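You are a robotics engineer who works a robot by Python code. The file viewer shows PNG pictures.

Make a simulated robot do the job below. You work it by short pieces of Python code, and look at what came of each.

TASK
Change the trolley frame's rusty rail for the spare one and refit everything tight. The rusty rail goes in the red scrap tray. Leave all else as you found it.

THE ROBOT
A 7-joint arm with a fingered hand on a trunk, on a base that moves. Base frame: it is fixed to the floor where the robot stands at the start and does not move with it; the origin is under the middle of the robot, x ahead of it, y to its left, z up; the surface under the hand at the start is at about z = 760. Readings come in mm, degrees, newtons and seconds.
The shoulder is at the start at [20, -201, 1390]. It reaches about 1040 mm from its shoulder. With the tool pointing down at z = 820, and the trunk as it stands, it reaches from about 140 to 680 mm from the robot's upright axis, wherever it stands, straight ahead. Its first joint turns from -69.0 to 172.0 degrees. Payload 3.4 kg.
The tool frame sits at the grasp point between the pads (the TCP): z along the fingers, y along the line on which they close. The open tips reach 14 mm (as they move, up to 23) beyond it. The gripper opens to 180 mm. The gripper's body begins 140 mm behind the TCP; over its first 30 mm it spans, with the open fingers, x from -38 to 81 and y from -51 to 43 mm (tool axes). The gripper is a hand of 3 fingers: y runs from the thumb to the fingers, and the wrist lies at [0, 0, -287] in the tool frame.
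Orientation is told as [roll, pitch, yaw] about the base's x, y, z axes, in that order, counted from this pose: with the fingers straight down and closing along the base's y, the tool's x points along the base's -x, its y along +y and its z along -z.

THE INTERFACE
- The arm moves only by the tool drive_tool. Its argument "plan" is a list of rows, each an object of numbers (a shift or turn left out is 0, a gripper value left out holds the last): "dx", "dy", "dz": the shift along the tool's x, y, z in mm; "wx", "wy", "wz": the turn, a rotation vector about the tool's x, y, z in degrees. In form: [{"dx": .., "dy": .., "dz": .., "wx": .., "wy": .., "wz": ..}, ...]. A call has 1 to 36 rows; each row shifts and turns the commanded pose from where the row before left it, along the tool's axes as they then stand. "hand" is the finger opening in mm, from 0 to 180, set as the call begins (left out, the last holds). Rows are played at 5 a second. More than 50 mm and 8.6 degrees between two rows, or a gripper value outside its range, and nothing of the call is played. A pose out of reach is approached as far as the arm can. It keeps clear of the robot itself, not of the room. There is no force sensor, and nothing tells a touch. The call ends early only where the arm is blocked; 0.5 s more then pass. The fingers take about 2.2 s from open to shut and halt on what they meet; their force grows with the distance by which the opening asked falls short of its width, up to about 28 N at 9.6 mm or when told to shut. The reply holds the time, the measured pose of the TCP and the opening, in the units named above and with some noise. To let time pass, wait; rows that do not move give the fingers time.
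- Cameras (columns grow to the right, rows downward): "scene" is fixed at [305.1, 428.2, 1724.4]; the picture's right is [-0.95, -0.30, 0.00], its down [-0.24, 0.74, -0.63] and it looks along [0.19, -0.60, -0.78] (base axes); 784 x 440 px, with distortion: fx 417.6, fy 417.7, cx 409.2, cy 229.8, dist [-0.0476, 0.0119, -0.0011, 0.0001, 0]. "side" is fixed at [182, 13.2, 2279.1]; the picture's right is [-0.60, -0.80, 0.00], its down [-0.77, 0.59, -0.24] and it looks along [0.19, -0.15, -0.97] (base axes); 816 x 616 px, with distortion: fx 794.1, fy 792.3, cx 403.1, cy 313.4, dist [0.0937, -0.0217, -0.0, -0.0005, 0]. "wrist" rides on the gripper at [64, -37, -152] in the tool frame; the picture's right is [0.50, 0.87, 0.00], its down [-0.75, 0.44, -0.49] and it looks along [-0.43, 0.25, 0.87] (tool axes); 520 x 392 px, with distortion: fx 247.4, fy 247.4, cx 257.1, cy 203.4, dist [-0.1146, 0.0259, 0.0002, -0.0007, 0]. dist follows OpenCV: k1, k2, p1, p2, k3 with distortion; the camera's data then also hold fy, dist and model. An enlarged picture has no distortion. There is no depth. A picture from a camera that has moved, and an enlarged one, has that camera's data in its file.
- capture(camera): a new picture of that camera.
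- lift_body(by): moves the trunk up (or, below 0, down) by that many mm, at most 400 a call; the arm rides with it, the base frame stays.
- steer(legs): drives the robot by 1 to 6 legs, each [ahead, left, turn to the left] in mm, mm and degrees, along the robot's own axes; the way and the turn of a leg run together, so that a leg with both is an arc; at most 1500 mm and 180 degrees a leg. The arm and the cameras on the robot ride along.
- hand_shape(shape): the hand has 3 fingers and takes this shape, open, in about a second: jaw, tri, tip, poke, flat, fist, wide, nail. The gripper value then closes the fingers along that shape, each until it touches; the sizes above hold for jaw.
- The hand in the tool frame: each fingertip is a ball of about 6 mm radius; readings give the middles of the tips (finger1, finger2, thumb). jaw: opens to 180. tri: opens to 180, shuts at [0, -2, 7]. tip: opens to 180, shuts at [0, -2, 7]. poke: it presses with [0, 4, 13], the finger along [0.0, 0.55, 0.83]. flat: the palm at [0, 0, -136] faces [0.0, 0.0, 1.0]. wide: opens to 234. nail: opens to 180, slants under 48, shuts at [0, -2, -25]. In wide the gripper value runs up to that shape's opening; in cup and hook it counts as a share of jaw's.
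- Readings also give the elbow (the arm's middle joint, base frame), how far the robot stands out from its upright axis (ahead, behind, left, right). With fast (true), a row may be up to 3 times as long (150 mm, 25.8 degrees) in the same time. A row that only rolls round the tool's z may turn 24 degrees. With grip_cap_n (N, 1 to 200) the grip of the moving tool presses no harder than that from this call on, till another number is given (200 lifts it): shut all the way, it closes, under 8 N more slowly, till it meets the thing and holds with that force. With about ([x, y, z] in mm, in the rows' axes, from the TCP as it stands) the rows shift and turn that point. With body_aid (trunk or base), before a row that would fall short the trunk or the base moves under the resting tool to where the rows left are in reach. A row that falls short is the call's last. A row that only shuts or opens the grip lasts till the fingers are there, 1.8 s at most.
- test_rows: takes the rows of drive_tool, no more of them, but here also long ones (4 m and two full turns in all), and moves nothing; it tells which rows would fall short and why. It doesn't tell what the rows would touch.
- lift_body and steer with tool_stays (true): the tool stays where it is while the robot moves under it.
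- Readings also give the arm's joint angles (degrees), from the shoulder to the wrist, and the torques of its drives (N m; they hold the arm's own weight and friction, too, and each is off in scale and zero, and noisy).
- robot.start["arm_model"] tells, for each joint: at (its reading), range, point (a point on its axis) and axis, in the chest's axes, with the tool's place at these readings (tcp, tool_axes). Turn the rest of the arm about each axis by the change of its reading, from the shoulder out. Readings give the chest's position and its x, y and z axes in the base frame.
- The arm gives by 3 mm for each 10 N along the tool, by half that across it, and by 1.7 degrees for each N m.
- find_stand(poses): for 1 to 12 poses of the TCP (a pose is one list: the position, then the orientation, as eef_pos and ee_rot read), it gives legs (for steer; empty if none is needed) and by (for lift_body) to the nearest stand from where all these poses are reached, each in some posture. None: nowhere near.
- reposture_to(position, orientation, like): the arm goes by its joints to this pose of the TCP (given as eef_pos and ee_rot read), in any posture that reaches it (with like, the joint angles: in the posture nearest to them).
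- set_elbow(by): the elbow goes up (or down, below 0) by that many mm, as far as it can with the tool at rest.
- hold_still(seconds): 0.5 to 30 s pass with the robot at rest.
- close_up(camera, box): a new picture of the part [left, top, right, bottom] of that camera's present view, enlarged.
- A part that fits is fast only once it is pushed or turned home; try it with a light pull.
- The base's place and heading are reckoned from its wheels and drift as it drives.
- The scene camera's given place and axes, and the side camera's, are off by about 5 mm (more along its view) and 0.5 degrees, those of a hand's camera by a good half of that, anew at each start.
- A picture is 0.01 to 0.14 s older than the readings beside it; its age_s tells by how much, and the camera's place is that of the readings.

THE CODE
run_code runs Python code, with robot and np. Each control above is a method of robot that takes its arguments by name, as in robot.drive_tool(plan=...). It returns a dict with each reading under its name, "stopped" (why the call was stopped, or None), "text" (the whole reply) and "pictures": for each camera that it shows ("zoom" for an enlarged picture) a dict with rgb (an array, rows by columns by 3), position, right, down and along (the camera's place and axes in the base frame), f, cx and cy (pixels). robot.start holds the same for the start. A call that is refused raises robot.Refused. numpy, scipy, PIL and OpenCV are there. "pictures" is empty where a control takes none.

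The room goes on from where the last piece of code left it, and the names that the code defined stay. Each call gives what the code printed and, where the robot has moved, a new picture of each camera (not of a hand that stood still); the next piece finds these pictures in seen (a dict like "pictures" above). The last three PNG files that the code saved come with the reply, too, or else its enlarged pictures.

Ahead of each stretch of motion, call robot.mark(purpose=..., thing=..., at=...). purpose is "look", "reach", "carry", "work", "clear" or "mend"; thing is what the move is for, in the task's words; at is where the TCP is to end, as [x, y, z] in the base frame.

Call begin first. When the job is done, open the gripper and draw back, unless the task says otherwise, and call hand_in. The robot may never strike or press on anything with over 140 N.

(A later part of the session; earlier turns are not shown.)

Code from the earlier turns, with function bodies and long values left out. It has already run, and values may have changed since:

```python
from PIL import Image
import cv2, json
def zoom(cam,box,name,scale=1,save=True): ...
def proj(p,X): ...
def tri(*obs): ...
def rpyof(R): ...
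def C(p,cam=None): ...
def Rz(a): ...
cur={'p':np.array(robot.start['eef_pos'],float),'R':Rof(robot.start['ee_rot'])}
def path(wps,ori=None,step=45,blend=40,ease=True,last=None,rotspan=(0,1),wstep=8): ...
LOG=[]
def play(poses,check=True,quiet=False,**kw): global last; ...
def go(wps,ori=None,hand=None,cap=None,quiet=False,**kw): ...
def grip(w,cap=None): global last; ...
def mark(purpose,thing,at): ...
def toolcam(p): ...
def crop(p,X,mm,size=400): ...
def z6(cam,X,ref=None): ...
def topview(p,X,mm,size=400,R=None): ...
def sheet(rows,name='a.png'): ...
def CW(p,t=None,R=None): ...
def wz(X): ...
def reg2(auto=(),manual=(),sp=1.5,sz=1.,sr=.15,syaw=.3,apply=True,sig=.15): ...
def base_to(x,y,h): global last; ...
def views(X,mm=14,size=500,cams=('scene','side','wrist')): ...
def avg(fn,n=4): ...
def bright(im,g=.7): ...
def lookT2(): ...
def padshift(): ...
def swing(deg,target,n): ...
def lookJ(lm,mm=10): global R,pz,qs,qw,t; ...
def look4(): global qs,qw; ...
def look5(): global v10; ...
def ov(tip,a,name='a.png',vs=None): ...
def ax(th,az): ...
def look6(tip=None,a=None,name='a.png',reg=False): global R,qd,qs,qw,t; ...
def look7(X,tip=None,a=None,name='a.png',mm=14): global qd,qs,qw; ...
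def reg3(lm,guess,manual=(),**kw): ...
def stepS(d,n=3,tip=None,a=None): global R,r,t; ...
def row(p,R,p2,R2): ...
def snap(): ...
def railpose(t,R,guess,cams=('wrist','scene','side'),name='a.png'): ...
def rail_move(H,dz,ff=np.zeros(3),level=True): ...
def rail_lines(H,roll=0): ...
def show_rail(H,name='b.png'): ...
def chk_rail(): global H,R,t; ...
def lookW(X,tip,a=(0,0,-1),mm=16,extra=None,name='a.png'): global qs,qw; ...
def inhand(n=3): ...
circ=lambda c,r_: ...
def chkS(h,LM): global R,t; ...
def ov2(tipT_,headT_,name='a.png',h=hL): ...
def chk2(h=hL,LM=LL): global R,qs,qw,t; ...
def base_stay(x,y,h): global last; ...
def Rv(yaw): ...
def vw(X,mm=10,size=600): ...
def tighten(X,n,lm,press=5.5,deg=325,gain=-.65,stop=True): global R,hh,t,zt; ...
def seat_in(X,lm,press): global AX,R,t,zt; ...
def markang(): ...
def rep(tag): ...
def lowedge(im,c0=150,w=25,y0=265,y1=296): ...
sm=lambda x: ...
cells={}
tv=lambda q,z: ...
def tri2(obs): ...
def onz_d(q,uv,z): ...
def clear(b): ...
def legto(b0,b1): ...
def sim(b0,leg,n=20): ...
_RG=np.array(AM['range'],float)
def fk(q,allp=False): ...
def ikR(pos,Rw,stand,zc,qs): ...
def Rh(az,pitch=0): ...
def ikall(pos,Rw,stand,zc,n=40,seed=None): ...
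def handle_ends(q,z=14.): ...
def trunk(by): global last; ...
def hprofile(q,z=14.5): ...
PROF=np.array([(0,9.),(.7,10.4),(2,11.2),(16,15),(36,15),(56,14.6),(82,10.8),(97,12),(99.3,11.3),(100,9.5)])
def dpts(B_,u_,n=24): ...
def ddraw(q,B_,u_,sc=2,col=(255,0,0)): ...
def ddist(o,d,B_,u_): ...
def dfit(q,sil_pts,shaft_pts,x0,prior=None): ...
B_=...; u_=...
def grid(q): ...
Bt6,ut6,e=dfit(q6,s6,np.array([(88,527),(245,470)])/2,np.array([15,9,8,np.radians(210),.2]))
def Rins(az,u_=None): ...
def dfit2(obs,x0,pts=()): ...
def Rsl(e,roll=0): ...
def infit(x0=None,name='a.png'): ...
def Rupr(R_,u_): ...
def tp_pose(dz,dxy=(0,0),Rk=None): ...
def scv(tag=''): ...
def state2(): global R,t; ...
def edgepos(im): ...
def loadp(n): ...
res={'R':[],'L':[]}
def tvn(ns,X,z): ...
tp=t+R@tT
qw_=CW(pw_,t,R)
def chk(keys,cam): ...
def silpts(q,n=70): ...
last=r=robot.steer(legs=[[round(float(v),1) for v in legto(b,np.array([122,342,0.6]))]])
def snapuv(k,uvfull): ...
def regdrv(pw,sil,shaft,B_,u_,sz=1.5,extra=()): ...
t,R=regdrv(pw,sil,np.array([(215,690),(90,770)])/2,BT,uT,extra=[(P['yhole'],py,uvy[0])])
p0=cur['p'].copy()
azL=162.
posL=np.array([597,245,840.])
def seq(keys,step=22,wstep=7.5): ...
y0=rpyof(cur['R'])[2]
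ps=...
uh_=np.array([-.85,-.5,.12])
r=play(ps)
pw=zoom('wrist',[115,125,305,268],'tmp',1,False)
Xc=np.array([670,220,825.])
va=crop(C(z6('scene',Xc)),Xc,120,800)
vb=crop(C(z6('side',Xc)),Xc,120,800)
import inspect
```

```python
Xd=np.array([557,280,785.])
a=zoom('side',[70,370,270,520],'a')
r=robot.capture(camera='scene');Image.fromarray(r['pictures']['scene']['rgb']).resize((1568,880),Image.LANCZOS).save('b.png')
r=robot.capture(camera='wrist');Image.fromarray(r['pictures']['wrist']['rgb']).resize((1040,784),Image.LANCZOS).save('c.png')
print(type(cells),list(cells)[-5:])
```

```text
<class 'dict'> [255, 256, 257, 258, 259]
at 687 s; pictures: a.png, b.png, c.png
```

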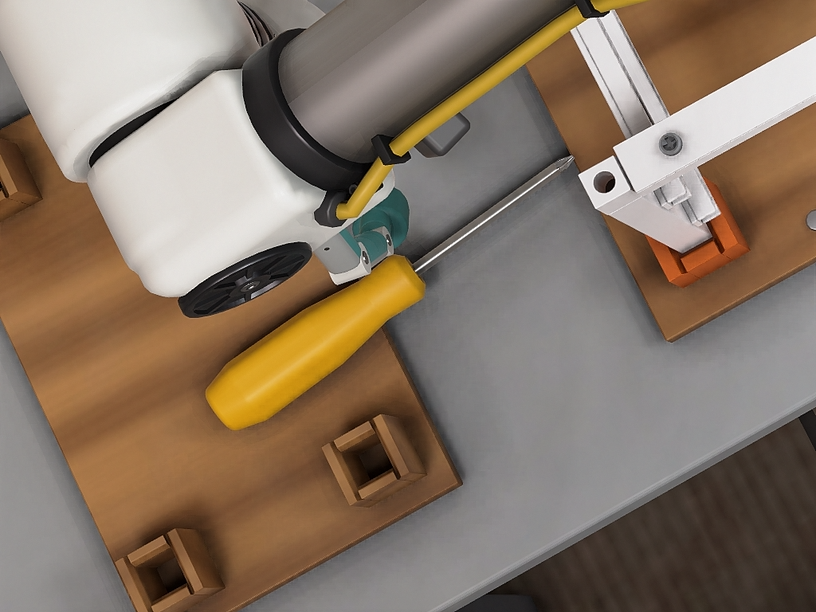

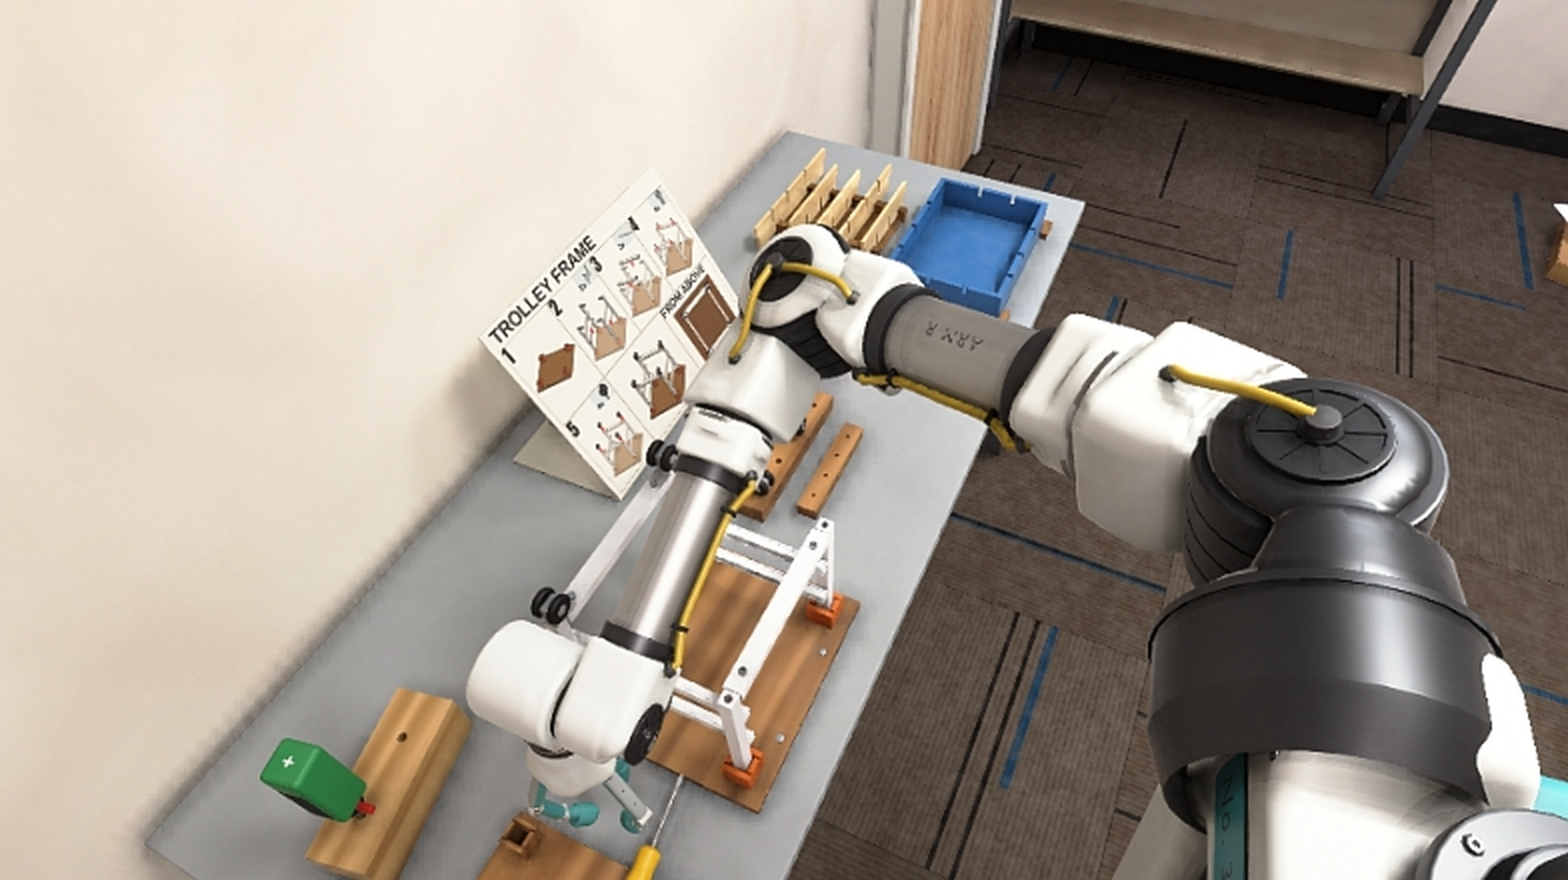

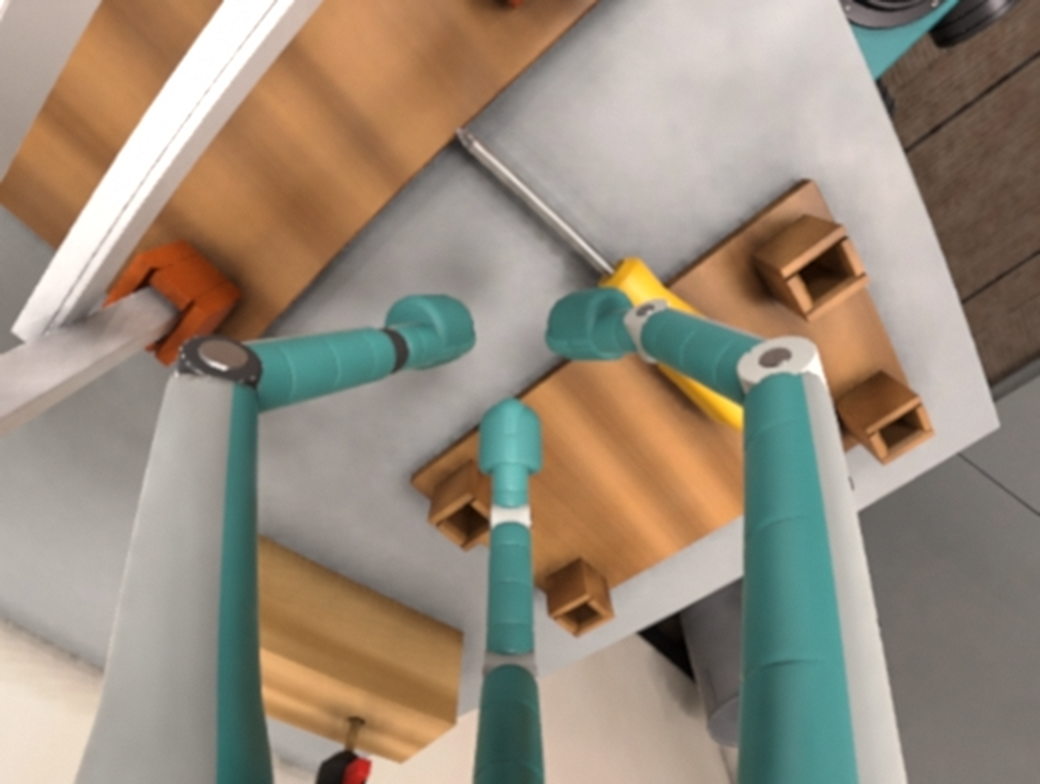

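```python
print(cur['p'],rpyof(cur['R']),last['eef_pos'],last['ee_rot'])
t,R=reg2(['postL','bolt3','bolt2'],sp=4,sz=2,sr=.4,syaw=.5,apply=False)
qs_=C(z6('side',[557,325,787]));qt_=C(z6('side',[553,200,775]));qc_=C(z6('scene',[555,230,780]));pw=zoom('wrist',[210,40,410,231-40],'tmp',1,False);qw_=CW(pw,t,R)
Image.fromarray(qt_['rgb']).save('a.png');Image.fromarray(qc_['rgb']).save('b.png');Image.fromarray(qw_['rgb']).resize((1040,784),Image.BICUBIC).save('c.png');print(qw_['rgb'].shape)
```

```text
[597. 245. 840.] [ 0.  0. 12.] [595.2, 255.3, 840.6] [0.4, 0.1, 12.8]
skip postL
skip bolt3
skip bolt2
Traceback (most recent call last):
  File "code356", line 2, in <module>
    t,R=reg2(['postL','bolt3','bolt2'],sp=4,sz=2,sr=.4,syaw=.5,apply=False)
        ~~~~^^^^^^^^^^^^^^^^^^^^^^^^^^^^^^^^^^^^^^^^^^^^^^^^^^^^^^^^^^^^^^^
  File "code60", line 19, in reg2
    s=least_squares(f,np.zeros(6));t,R=pose(s.x);print('reg',s.x,'res',(s.fun[:-6]*sig).round(2),'->',t,rpyof(R))
  File "code60", line 18, in f
    return np.r_[rob(np.concatenate(r),3),x/[sp,sp,sz,sr,sr,syaw]]
                     ~~~~~~~~~~~~~~^^^
ValueError: need at least one array to concatenate
at 687 s; pictures: none, as the robot has not moved
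```

```python
t,R=cur['p'].copy(),cur['R'].copy()
qs_=C(z6('side',[557,325,787]));qt_=C(z6('side',[553,200,775]));qc_=C(z6('scene',[555,230,780]));pw=zoom('wrist',[210,40,410,191],'tmp',1,False);qw_=CW(pw,t,R)
Image.fromarray(qt_['rgb']).save('a.png');Image.fromarray(qc_['rgb']).save('b.png');Image.fromarray(qw_['rgb']).resize((1040,784),Image.BICUBIC).save('c.png');print(qw_['rgb'].shape)
```

```text
(392, 520, 3)
at 687 s; pictures: a.png, b.png, c.png
```

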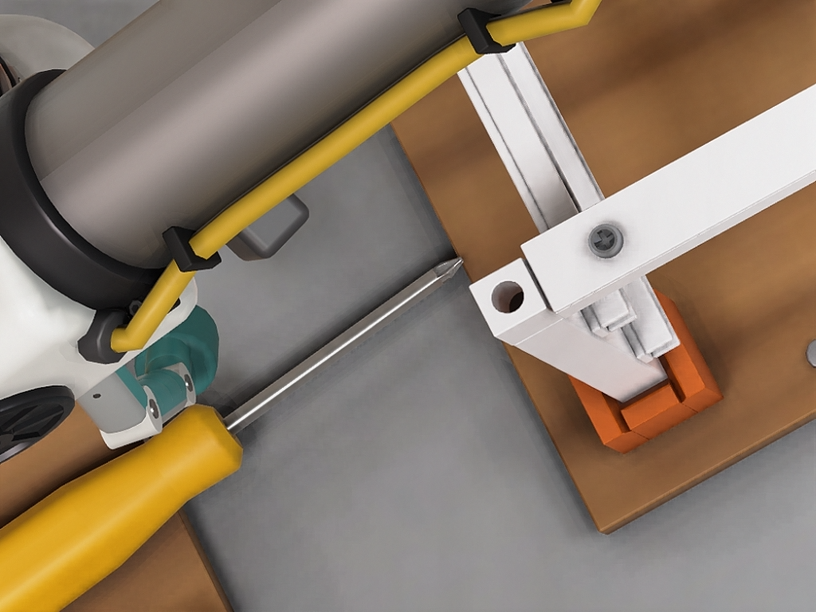

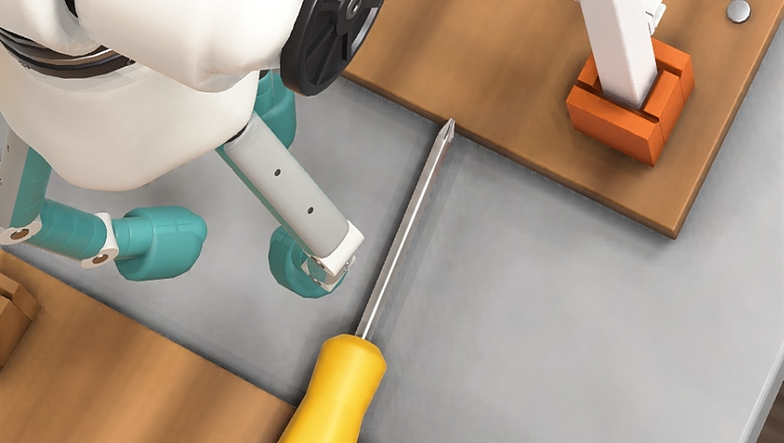

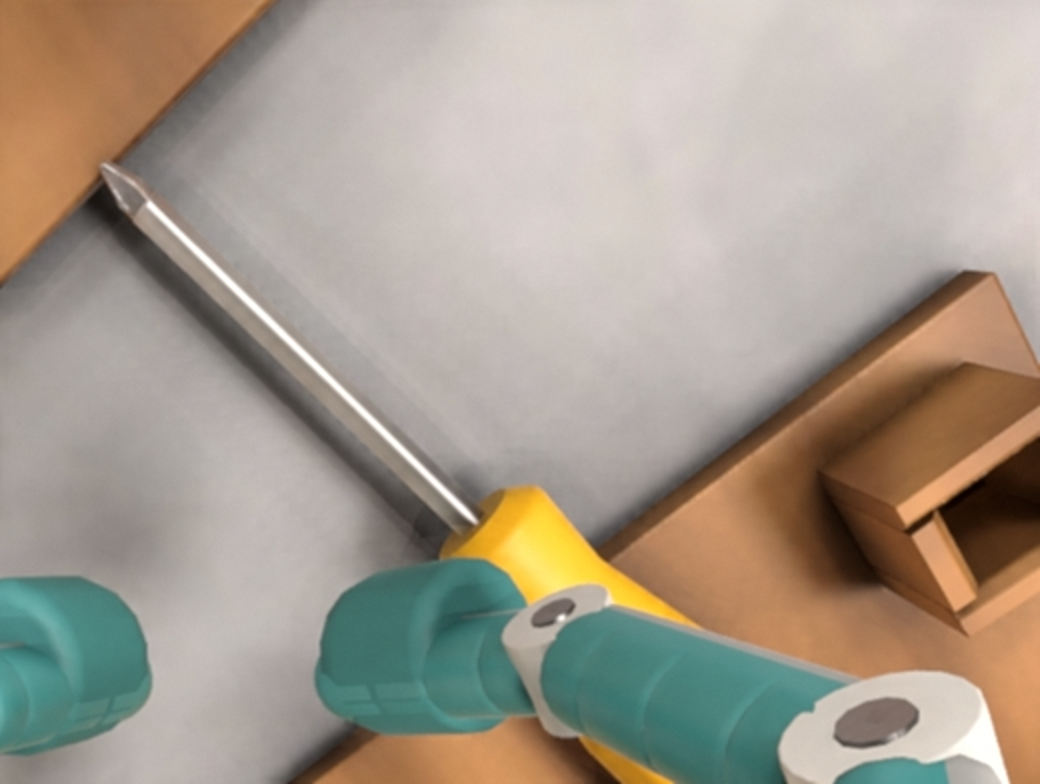

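```python
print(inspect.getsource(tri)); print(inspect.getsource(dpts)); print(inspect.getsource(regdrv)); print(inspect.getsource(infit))
tp=tri([(qt_,(463,260)),(qc_,(453,119))]);print(tp)
print(tri([(qt_,(463,260)),(qc_,(453,119)),(qw_,(51.3,82.3))]))
sp=silpts(qs_);
B_,u_,res=dfit2([(qs_,sp)],np.array([558,375,787,np.radians(-91),np.radians(-3)]),pts=[(qt_,np.array([463,260.]),190),(qc_,np.array([453,119.]),190)])
print(B_,u_,res.round(1))
sheet([[ddraw(qs_,B_,u_,1),ddraw(qw_,B_,u_,2)[:612]]])
```

```text
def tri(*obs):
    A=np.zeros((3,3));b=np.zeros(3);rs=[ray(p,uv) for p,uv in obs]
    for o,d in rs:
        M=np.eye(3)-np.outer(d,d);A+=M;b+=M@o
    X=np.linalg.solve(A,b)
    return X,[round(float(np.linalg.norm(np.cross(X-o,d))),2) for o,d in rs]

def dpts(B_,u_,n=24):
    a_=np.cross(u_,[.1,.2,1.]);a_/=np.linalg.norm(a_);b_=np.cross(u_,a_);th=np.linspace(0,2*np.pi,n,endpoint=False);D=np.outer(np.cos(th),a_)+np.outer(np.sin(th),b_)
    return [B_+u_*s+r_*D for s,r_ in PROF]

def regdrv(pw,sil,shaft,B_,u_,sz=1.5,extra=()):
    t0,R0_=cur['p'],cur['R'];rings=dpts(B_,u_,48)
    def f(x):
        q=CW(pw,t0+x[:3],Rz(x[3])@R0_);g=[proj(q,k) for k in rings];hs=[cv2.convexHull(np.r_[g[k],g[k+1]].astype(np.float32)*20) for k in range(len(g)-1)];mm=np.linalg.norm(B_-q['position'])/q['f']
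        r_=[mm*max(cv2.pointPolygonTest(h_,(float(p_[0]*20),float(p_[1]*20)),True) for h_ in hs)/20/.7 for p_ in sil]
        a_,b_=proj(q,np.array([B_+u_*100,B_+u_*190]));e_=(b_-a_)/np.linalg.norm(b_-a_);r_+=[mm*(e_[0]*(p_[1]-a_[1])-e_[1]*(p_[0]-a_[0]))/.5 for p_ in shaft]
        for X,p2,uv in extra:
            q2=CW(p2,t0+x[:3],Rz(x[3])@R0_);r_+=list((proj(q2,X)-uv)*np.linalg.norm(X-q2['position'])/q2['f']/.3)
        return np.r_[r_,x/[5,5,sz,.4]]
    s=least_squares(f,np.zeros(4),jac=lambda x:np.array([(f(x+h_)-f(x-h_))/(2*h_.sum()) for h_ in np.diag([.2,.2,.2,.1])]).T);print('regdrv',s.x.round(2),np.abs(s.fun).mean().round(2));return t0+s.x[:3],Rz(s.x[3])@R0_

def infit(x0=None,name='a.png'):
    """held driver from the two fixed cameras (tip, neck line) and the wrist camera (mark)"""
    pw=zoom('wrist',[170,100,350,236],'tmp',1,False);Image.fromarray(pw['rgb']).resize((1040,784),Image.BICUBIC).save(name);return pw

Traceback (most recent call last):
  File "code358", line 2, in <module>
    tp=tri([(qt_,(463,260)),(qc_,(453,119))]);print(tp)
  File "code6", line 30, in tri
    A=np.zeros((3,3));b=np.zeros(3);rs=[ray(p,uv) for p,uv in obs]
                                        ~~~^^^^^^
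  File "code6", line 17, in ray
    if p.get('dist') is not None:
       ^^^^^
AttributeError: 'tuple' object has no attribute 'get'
at 687 s; pictures: none, as the robot has not moved
```

```python
print(tri((qt_,(463,260)),(qc_,(453,119))))
print(tri((qt_,(463,260)),(qc_,(453,119)),(qw_,(51.3,82.3))))
sp=silpts(qs_);
B_,u_,res=dfit2([(qs_,sp)],np.array([558,375,787,np.radians(-91),np.radians(-3)]),pts=[(qt_,np.array([463,260.]),190),(qc_,np.array([453,119.]),190)])
print(B_,u_,res.round(1),PROF)
sheet([[ddraw(qs_,B_,u_,1),ddraw(qw_,B_,u_,2)[:612]]])
```

```text
(array([554.41, 177.91, 774.86]), [0.21, 0.21])
(array([554.45, 178.11, 774.72]), [0.29, 0.31, 0.41])
[551.45 367.5  785.87] [ 0.02 -1.   -0.06] [ 0.2  0.7  0.6  0.2  0.1  0.9  0.8  1.   1.2  1.1  1.3  1.5  1.4  1.6  1.6  1.4  1.4  1.4  1.   1.3  1.6  1.2  1.2  1.1  0.7  0.1 -0.1 -0.6 -0.9 -0.7 -0.7
 -0.6 -0.3 -0.2  0.4  0.4  0.4  0.1  0.1  0.1  0.8  0.7  0.9  0.8  0.7  0.7  1.   0.9  0.7  0.8  0.7  1.   0.9  1.   1.   1.1  1.2  0.8  1.   1.   0.9  1.2
  0.3 -0.8 -2.5 -2.1 -2.3 -2.1 -0.   0.3 -0.5 -0.7  1.2  0.3] [[  0.    9. ]
 [  0.7  10.4]
 [  2.   11.2]
 [ 16.   15. ]
 [ 36.   15. ]
 [ 56.   14.6]
 [ 82.   10.8]
 [ 97.   12. ]
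 [ 99.3  11.3]
 [100.    9.5]]
at 687 s; pictures: a.png
```

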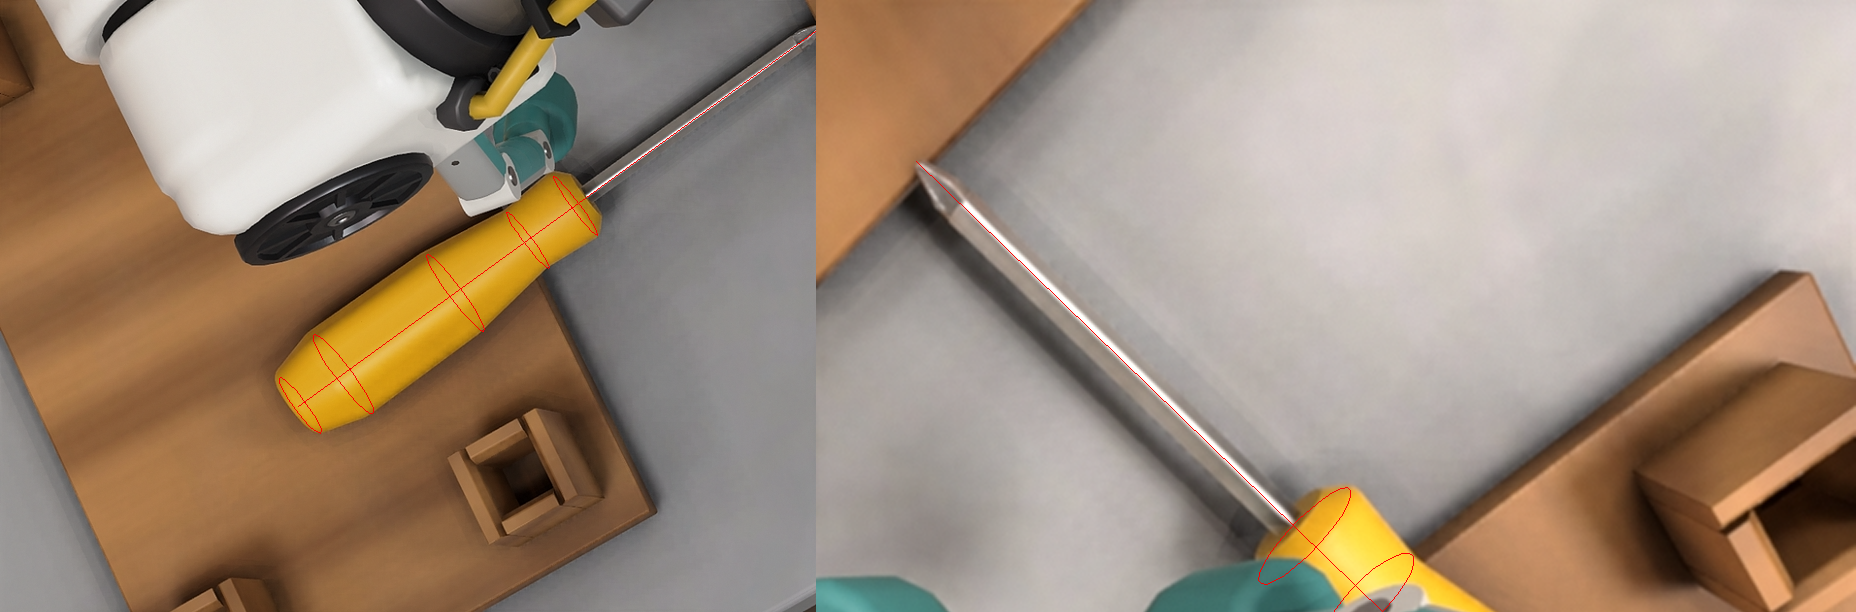

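```python
qa=C(avg(lambda:z6('side',[505,380,790]),3));pw2=zoom('wrist',[350,70,490,245-70],'tmp',1,False);qb=CW(pw2,t,R);pw3=zoom('wrist',[360,140,500,245],'tmp',1,False);qd=CW(pw3,t,R)
Image.fromarray(qa['rgb']).resize((1632,1232),Image.BICUBIC).save('a.png');Image.fromarray(bright(qb['rgb'],.8)).resize((1040,784),Image.BICUBIC).save('b.png');Image.fromarray(bright(qd['rgb'],.8)).resize((1040,784),Image.BICUBIC).save('c.png')
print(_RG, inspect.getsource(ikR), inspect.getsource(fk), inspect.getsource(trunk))
```

```text
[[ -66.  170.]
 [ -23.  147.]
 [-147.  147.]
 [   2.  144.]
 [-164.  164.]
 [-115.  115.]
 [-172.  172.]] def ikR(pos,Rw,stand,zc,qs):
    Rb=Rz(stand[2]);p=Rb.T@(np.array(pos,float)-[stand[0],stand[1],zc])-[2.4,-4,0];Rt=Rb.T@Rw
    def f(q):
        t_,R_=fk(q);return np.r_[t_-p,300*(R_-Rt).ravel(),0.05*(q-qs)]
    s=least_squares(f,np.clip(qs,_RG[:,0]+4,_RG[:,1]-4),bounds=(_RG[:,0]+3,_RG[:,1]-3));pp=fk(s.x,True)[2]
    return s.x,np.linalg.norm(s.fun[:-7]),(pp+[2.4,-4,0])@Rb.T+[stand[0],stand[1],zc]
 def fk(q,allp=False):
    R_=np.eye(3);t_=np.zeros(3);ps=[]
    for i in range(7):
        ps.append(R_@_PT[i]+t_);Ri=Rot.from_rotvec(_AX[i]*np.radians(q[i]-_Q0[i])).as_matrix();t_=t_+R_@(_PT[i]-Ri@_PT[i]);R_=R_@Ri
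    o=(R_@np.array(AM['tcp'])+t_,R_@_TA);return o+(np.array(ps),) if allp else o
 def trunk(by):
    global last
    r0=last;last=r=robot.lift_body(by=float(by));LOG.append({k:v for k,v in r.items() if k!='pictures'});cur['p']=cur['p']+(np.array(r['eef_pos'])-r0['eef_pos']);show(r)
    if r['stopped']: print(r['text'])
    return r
at 687 s; pictures: a.png, b.png, c.png
```

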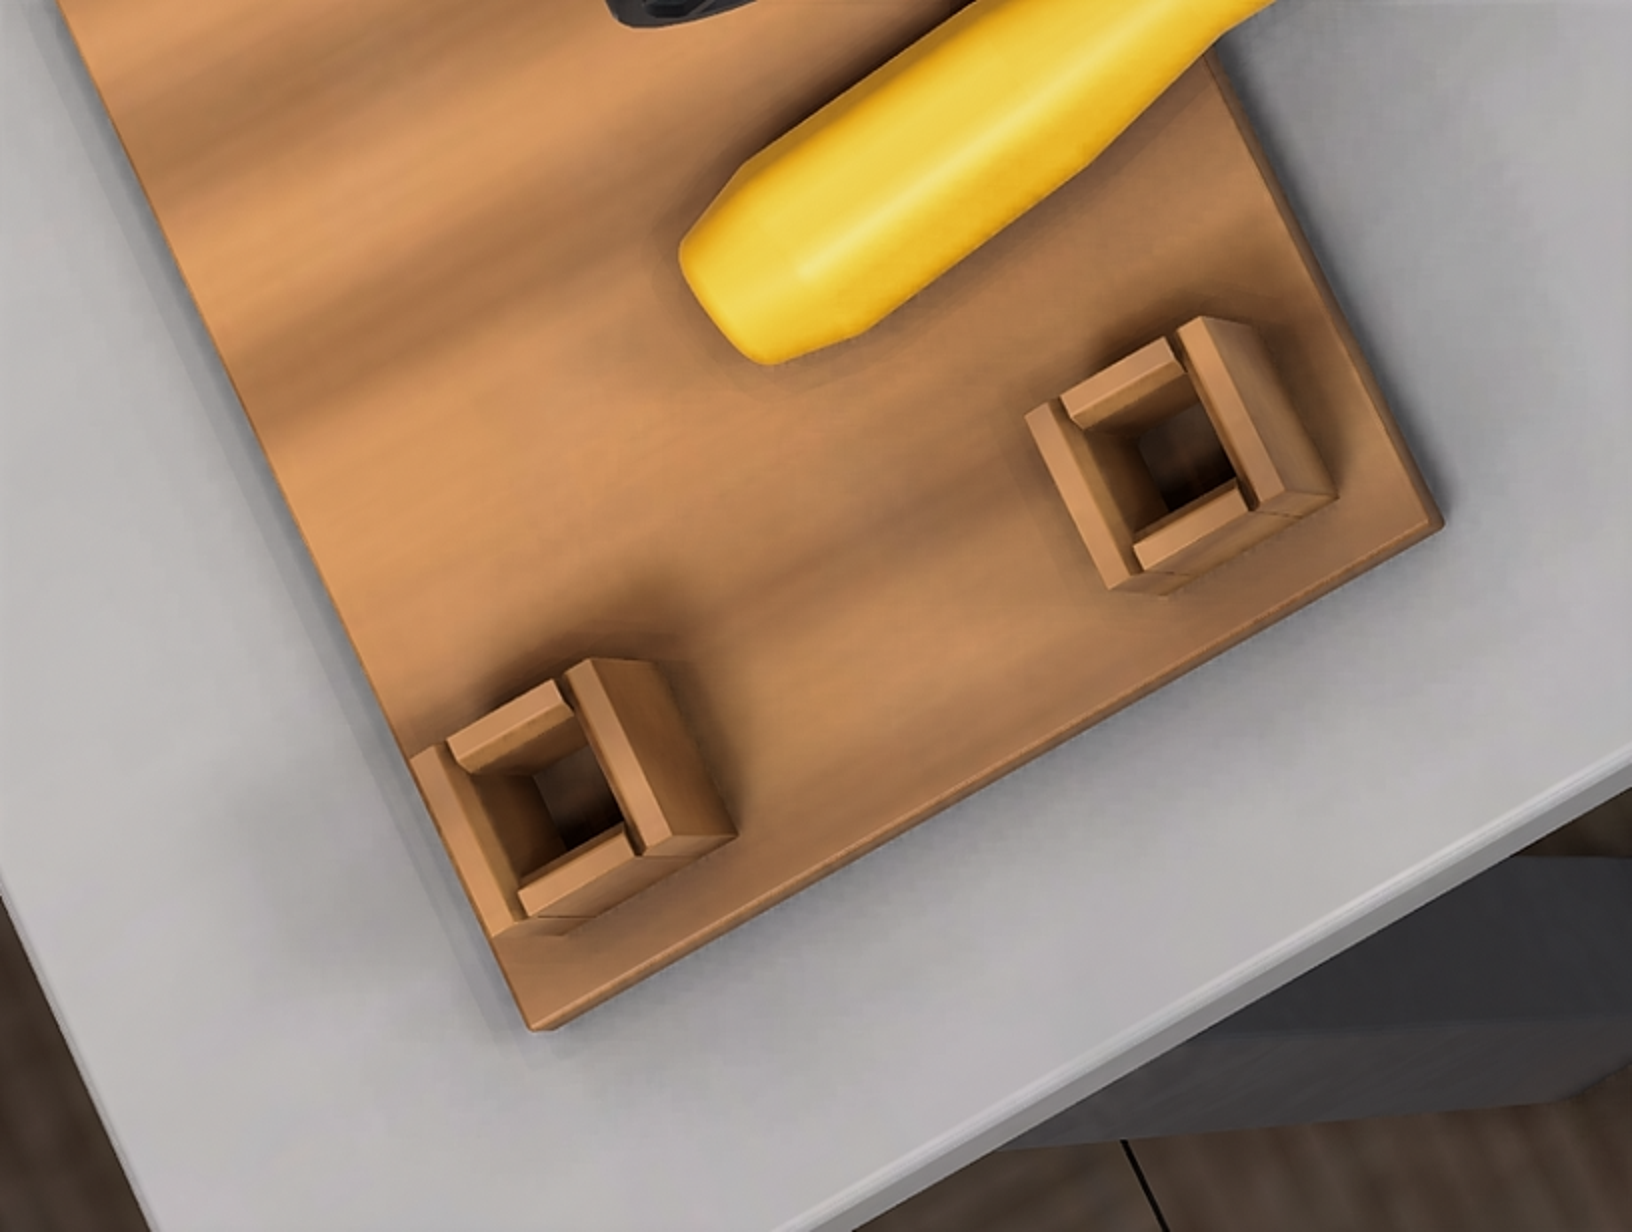

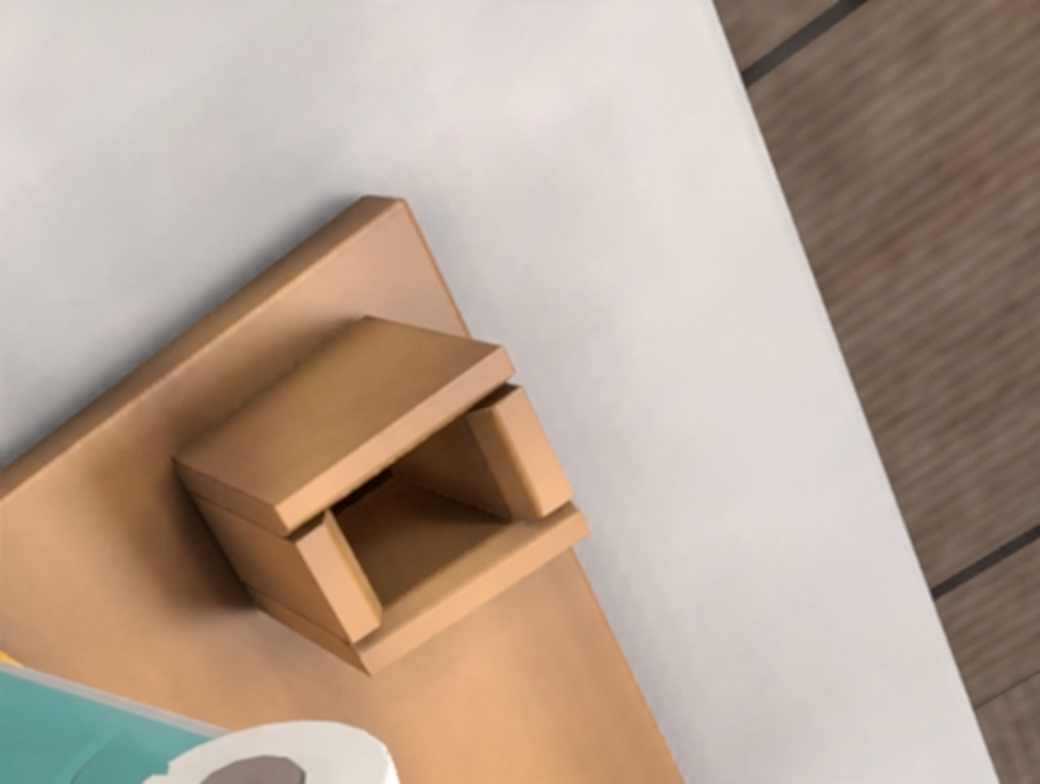

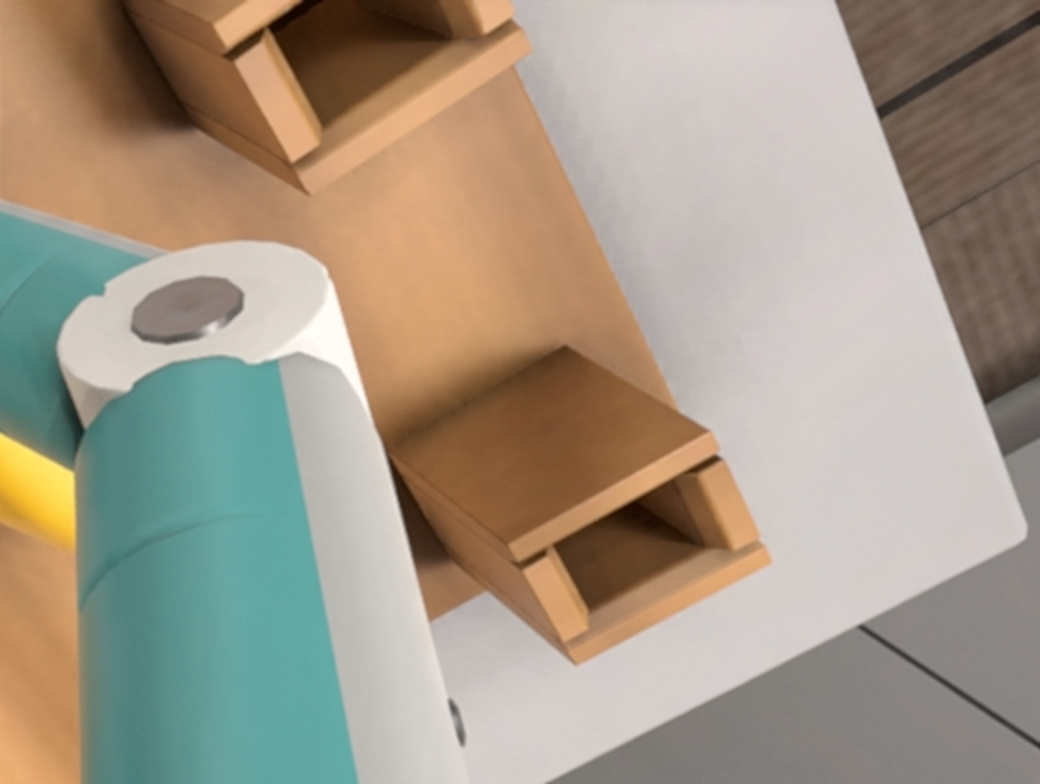

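```python
h2=lambda u,v:np.array([u,v])/2-.25
LMB={}
for nm,a_,q_,b_ in [('s1_xhi_ylo',(1204,316),qb,(273,507)),('s1_xhi_yhi',(1024,415),qb,(371,675)),('s1_xlo_ylo',(1286,490),qb,(501,346)),('s1_xlo_yhi',(1108,590),qb,(589,535)),('bd_corner',(1428,523),qb,(402,199)),('s1_foot',(1340,496),qb,(366,317)),
   ('s2_xhi_ylo',(588,658),qd,(509,543)),('s2_xhi_yhi',(410,760),qd,(577,665)),('s2_xlo_ylo',(672,835),qd,(712,432)),('s2_xlo_yhi',(494,936),qd,(772,562))]:
    X,e=tri((qa,h2(*a_)),(q_,h2(*b_)));LMB[nm]=X;print(nm,X,e)
hT=np.r_[u_[:2],0]/np.linalg.norm(u_[:2]);cen=B_+u_*45;cen[2]=771+19.3;Rg=Rsl(40);G=cen-6.5*Rg[:,2];print(G,rpyof(Rg))
for st in [(120,333,0),(120,500,0),(150,650,0),(200,700,-20),(150,600,-15),(200,750,0),(150,750,-30)]:
    o=ikall(G,Rg,st,1386,n=14)
    print(st,[(round(a[0]),a[1].round().tolist(),a[2][3].round().tolist()) for a in o[:2]])
```

```text
s1_xhi_ylo [504.07 307.43 800.84] [0.22, 0.22]
s1_xhi_yhi [507.86 336.53 800.79] [0.12, 0.12]
s1_xlo_ylo [475.24 311.57 800.33] [0.04, 0.04]
s1_xlo_yhi [479.13 340.73 800.18] [0.15, 0.15]
bd_corner [464.1  303.08 769.73] [0.15, 0.15]
s1_foot [475.44 311.53 771.14] [0.16, 0.16]
s2_xhi_ylo [517.13 407.37 799.95] [0.33, 0.33]
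s2_xhi_yhi [520.87 436.43 799.68] [0.04, 0.04]
s2_xlo_ylo [488.25 411.24 799.86] [0.02, 0.02]
s2_xlo_yhi [492.02 440.04 799.52] [0.1, 0.1]
[552.06 327.56 794.48] [-50.     0.     0.87]
(120, 333, 0) [(3, [50.0, -14.0, -89.0, 40.0, -150.0, 112.0, 149.0], [422.0, 259.0, 1153.0]), (3, [52.0, -12.0, -112.0, 58.0, 57.0, -112.0, -6.0], [427.0, 247.0, 1153.0])]
(120, 500, 0) [(10, [63.0, 10.0, -122.0, 87.0, 62.0, -105.0, 3.0], [474.0, 261.0, 1198.0]), (9, [8.0, -13.0, -28.0, 67.0, -51.0, -106.0, -62.0], [224.0, 404.0, 1024.0])]
(150, 650, 0) [(10, [1.0, 5.0, -27.0, 85.0, -40.0, -105.0, -68.0], [210.0, 432.0, 1004.0]), (3, [44.0, 34.0, -83.0, 87.0, -155.0, 112.0, 146.0], [409.0, 263.0, 1150.0])]
(200, 700, -20) [(13, [-2.0, -10.0, -21.0, 81.0, -60.0, -86.0, -83.0], [193.0, 573.0, 1009.0]), (12, [8.0, 10.0, -48.0, 84.0, -33.0, -103.0, -67.0], [207.0, 441.0, 1011.0])]
(150, 600, -15) [(3, [2.0, -20.0, -18.0, 70.0, -68.0, -88.0, -76.0], [196.0, 528.0, 1030.0]), (3, [2.0, -20.0, -18.0, 70.0, -68.0, -88.0, -76.0], [195.0, 528.0, 1030.0])]
(200, 750, 0) [(8, [-9.0, -15.0, 19.0, 111.0, 123.0, 77.0, 69.0], [195.0, 641.0, 1013.0]), (7, [36.0, 49.0, -96.0, 106.0, 24.0, -108.0, -16.0], [382.0, 282.0, 1166.0])]
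(150, 750, -30) [(21, [71.0, 5.0, -126.0, 66.0, -131.0, 86.0, 144.0], [377.0, 382.0, 1247.0]), (13, [44.0, 16.0, -96.0, 78.0, 12.0, -102.0, -43.0], [257.0, 374.0, 1112.0])]
at 687 s; pictures: none, as the robot has not moved
```

```python
r=robot.capture(camera='side');q=C(r['pictures']['side'],'side');im=cv2.resize(q['rgb'],None,fx=2,fy=2,interpolation=cv2.INTER_CUBIC)
for x in range(-200,1001,200):
    for y in range(200,1201,200):
        c=proj(q,np.array([x,y,0.]))*2
        if 0<c[0]<1632 and 0<c[1]<1232: cv2.drawMarker(im,tuple(int(v) for v in c),(255,0,0),cv2.MARKER_CROSS,10,1);cv2.putText(im,f'{x},{y}',(int(c[0])+4,int(c[1])-4),0,.45,(255,255,0),1)
Image.fromarray(im).save('a.png')
r=robot.capture(camera='wrist');q=CW(r['pictures']['wrist'],t,R);im=cv2.resize(q['rgb'],None,fx=3,fy=3,interpolation=cv2.INTER_CUBIC)
for x in range(-200,1001,200):
    for y in range(400,1601,200):
        X=np.array([x,y,0.])
        if (X-q['position'])@q['along']<.55*np.linalg.norm(X-q['position']): continue
        c=proj(q,X)*3
        if 0<c[0]<1560 and 0<c[1]<1176: cv2.drawMarker(im,tuple(int(v) for v in c),(255,0,0),cv2.MARKER_CROSS,10,1);cv2.putText(im,f'{x},{y}',(int(c[0])+4,int(c[1])-4),0,.45,(255,255,0),1)
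Image.fromarray(im).save('b.png');print(last['text'])
print([ (l['time'],l['robot x, y, heading']) for i,l in enumerate(LOG) if i==0 or np.abs(np.array(l['robot x, y, heading'])-LOG[i-1]['robot x, y, heading']).max()>20])
```

```text
time: 686.7
eef_pos: [595.2, 255.3, 840.6]
ee_rot: [0.4, 0.1, 12.8]
gripper_width: 29.4
shape: jaw
fingertips: [[17.0, 10.4, 7.1], [-18.2, 9.9, 6.9], [0.2, -20.9, 6.7]]
joint angles: [74.7, 34.6, -112.7, 110.0, 65.5, -65.9, -18.9]
joint torques: [13.93, 0.74, 9.24, 1.91, -0.85, -0.1, 0.03]
elbow: [464.4, -50.6, 1286.0]
joints allow a turn about the tool's z of: [270.0, -160.0]
trunk travel left (down, up): [-491.0, 51.0]
robot x, y, heading: [120.2, 343.7, 0.6]
stands out: [531.0, 289.0, 268.0, 477.0]
chest position: [126.4, 337.2, 1386.5]
chest axes: [[0.9999, 0.0098, -0.0043], [-0.0098, 0.9999, 0.0036], [0.0043, -0.0035, 1.0]]
[(4.5, [-0.5, -0.7, -0.3]), (57.6, [145.1, 128.0, 25.1]), (67.9, [23.7, -9.8, -0.0]), (224.2, [151.4, 127.5, 24.8]), (238.8, [28.6, -6.5, 0.0]), (426.6, [142.9, 131.7, 24.9]), (438.5, [31.6, -9.4, 0.1]), (574.8, [-309.4, 78.5, 40.6]), (618.7, [31.3, -5.6, 0.6]), (673.1, [120.2, 344.1, 0.6])]
at 687 s; pictures: a.png, b.png
```

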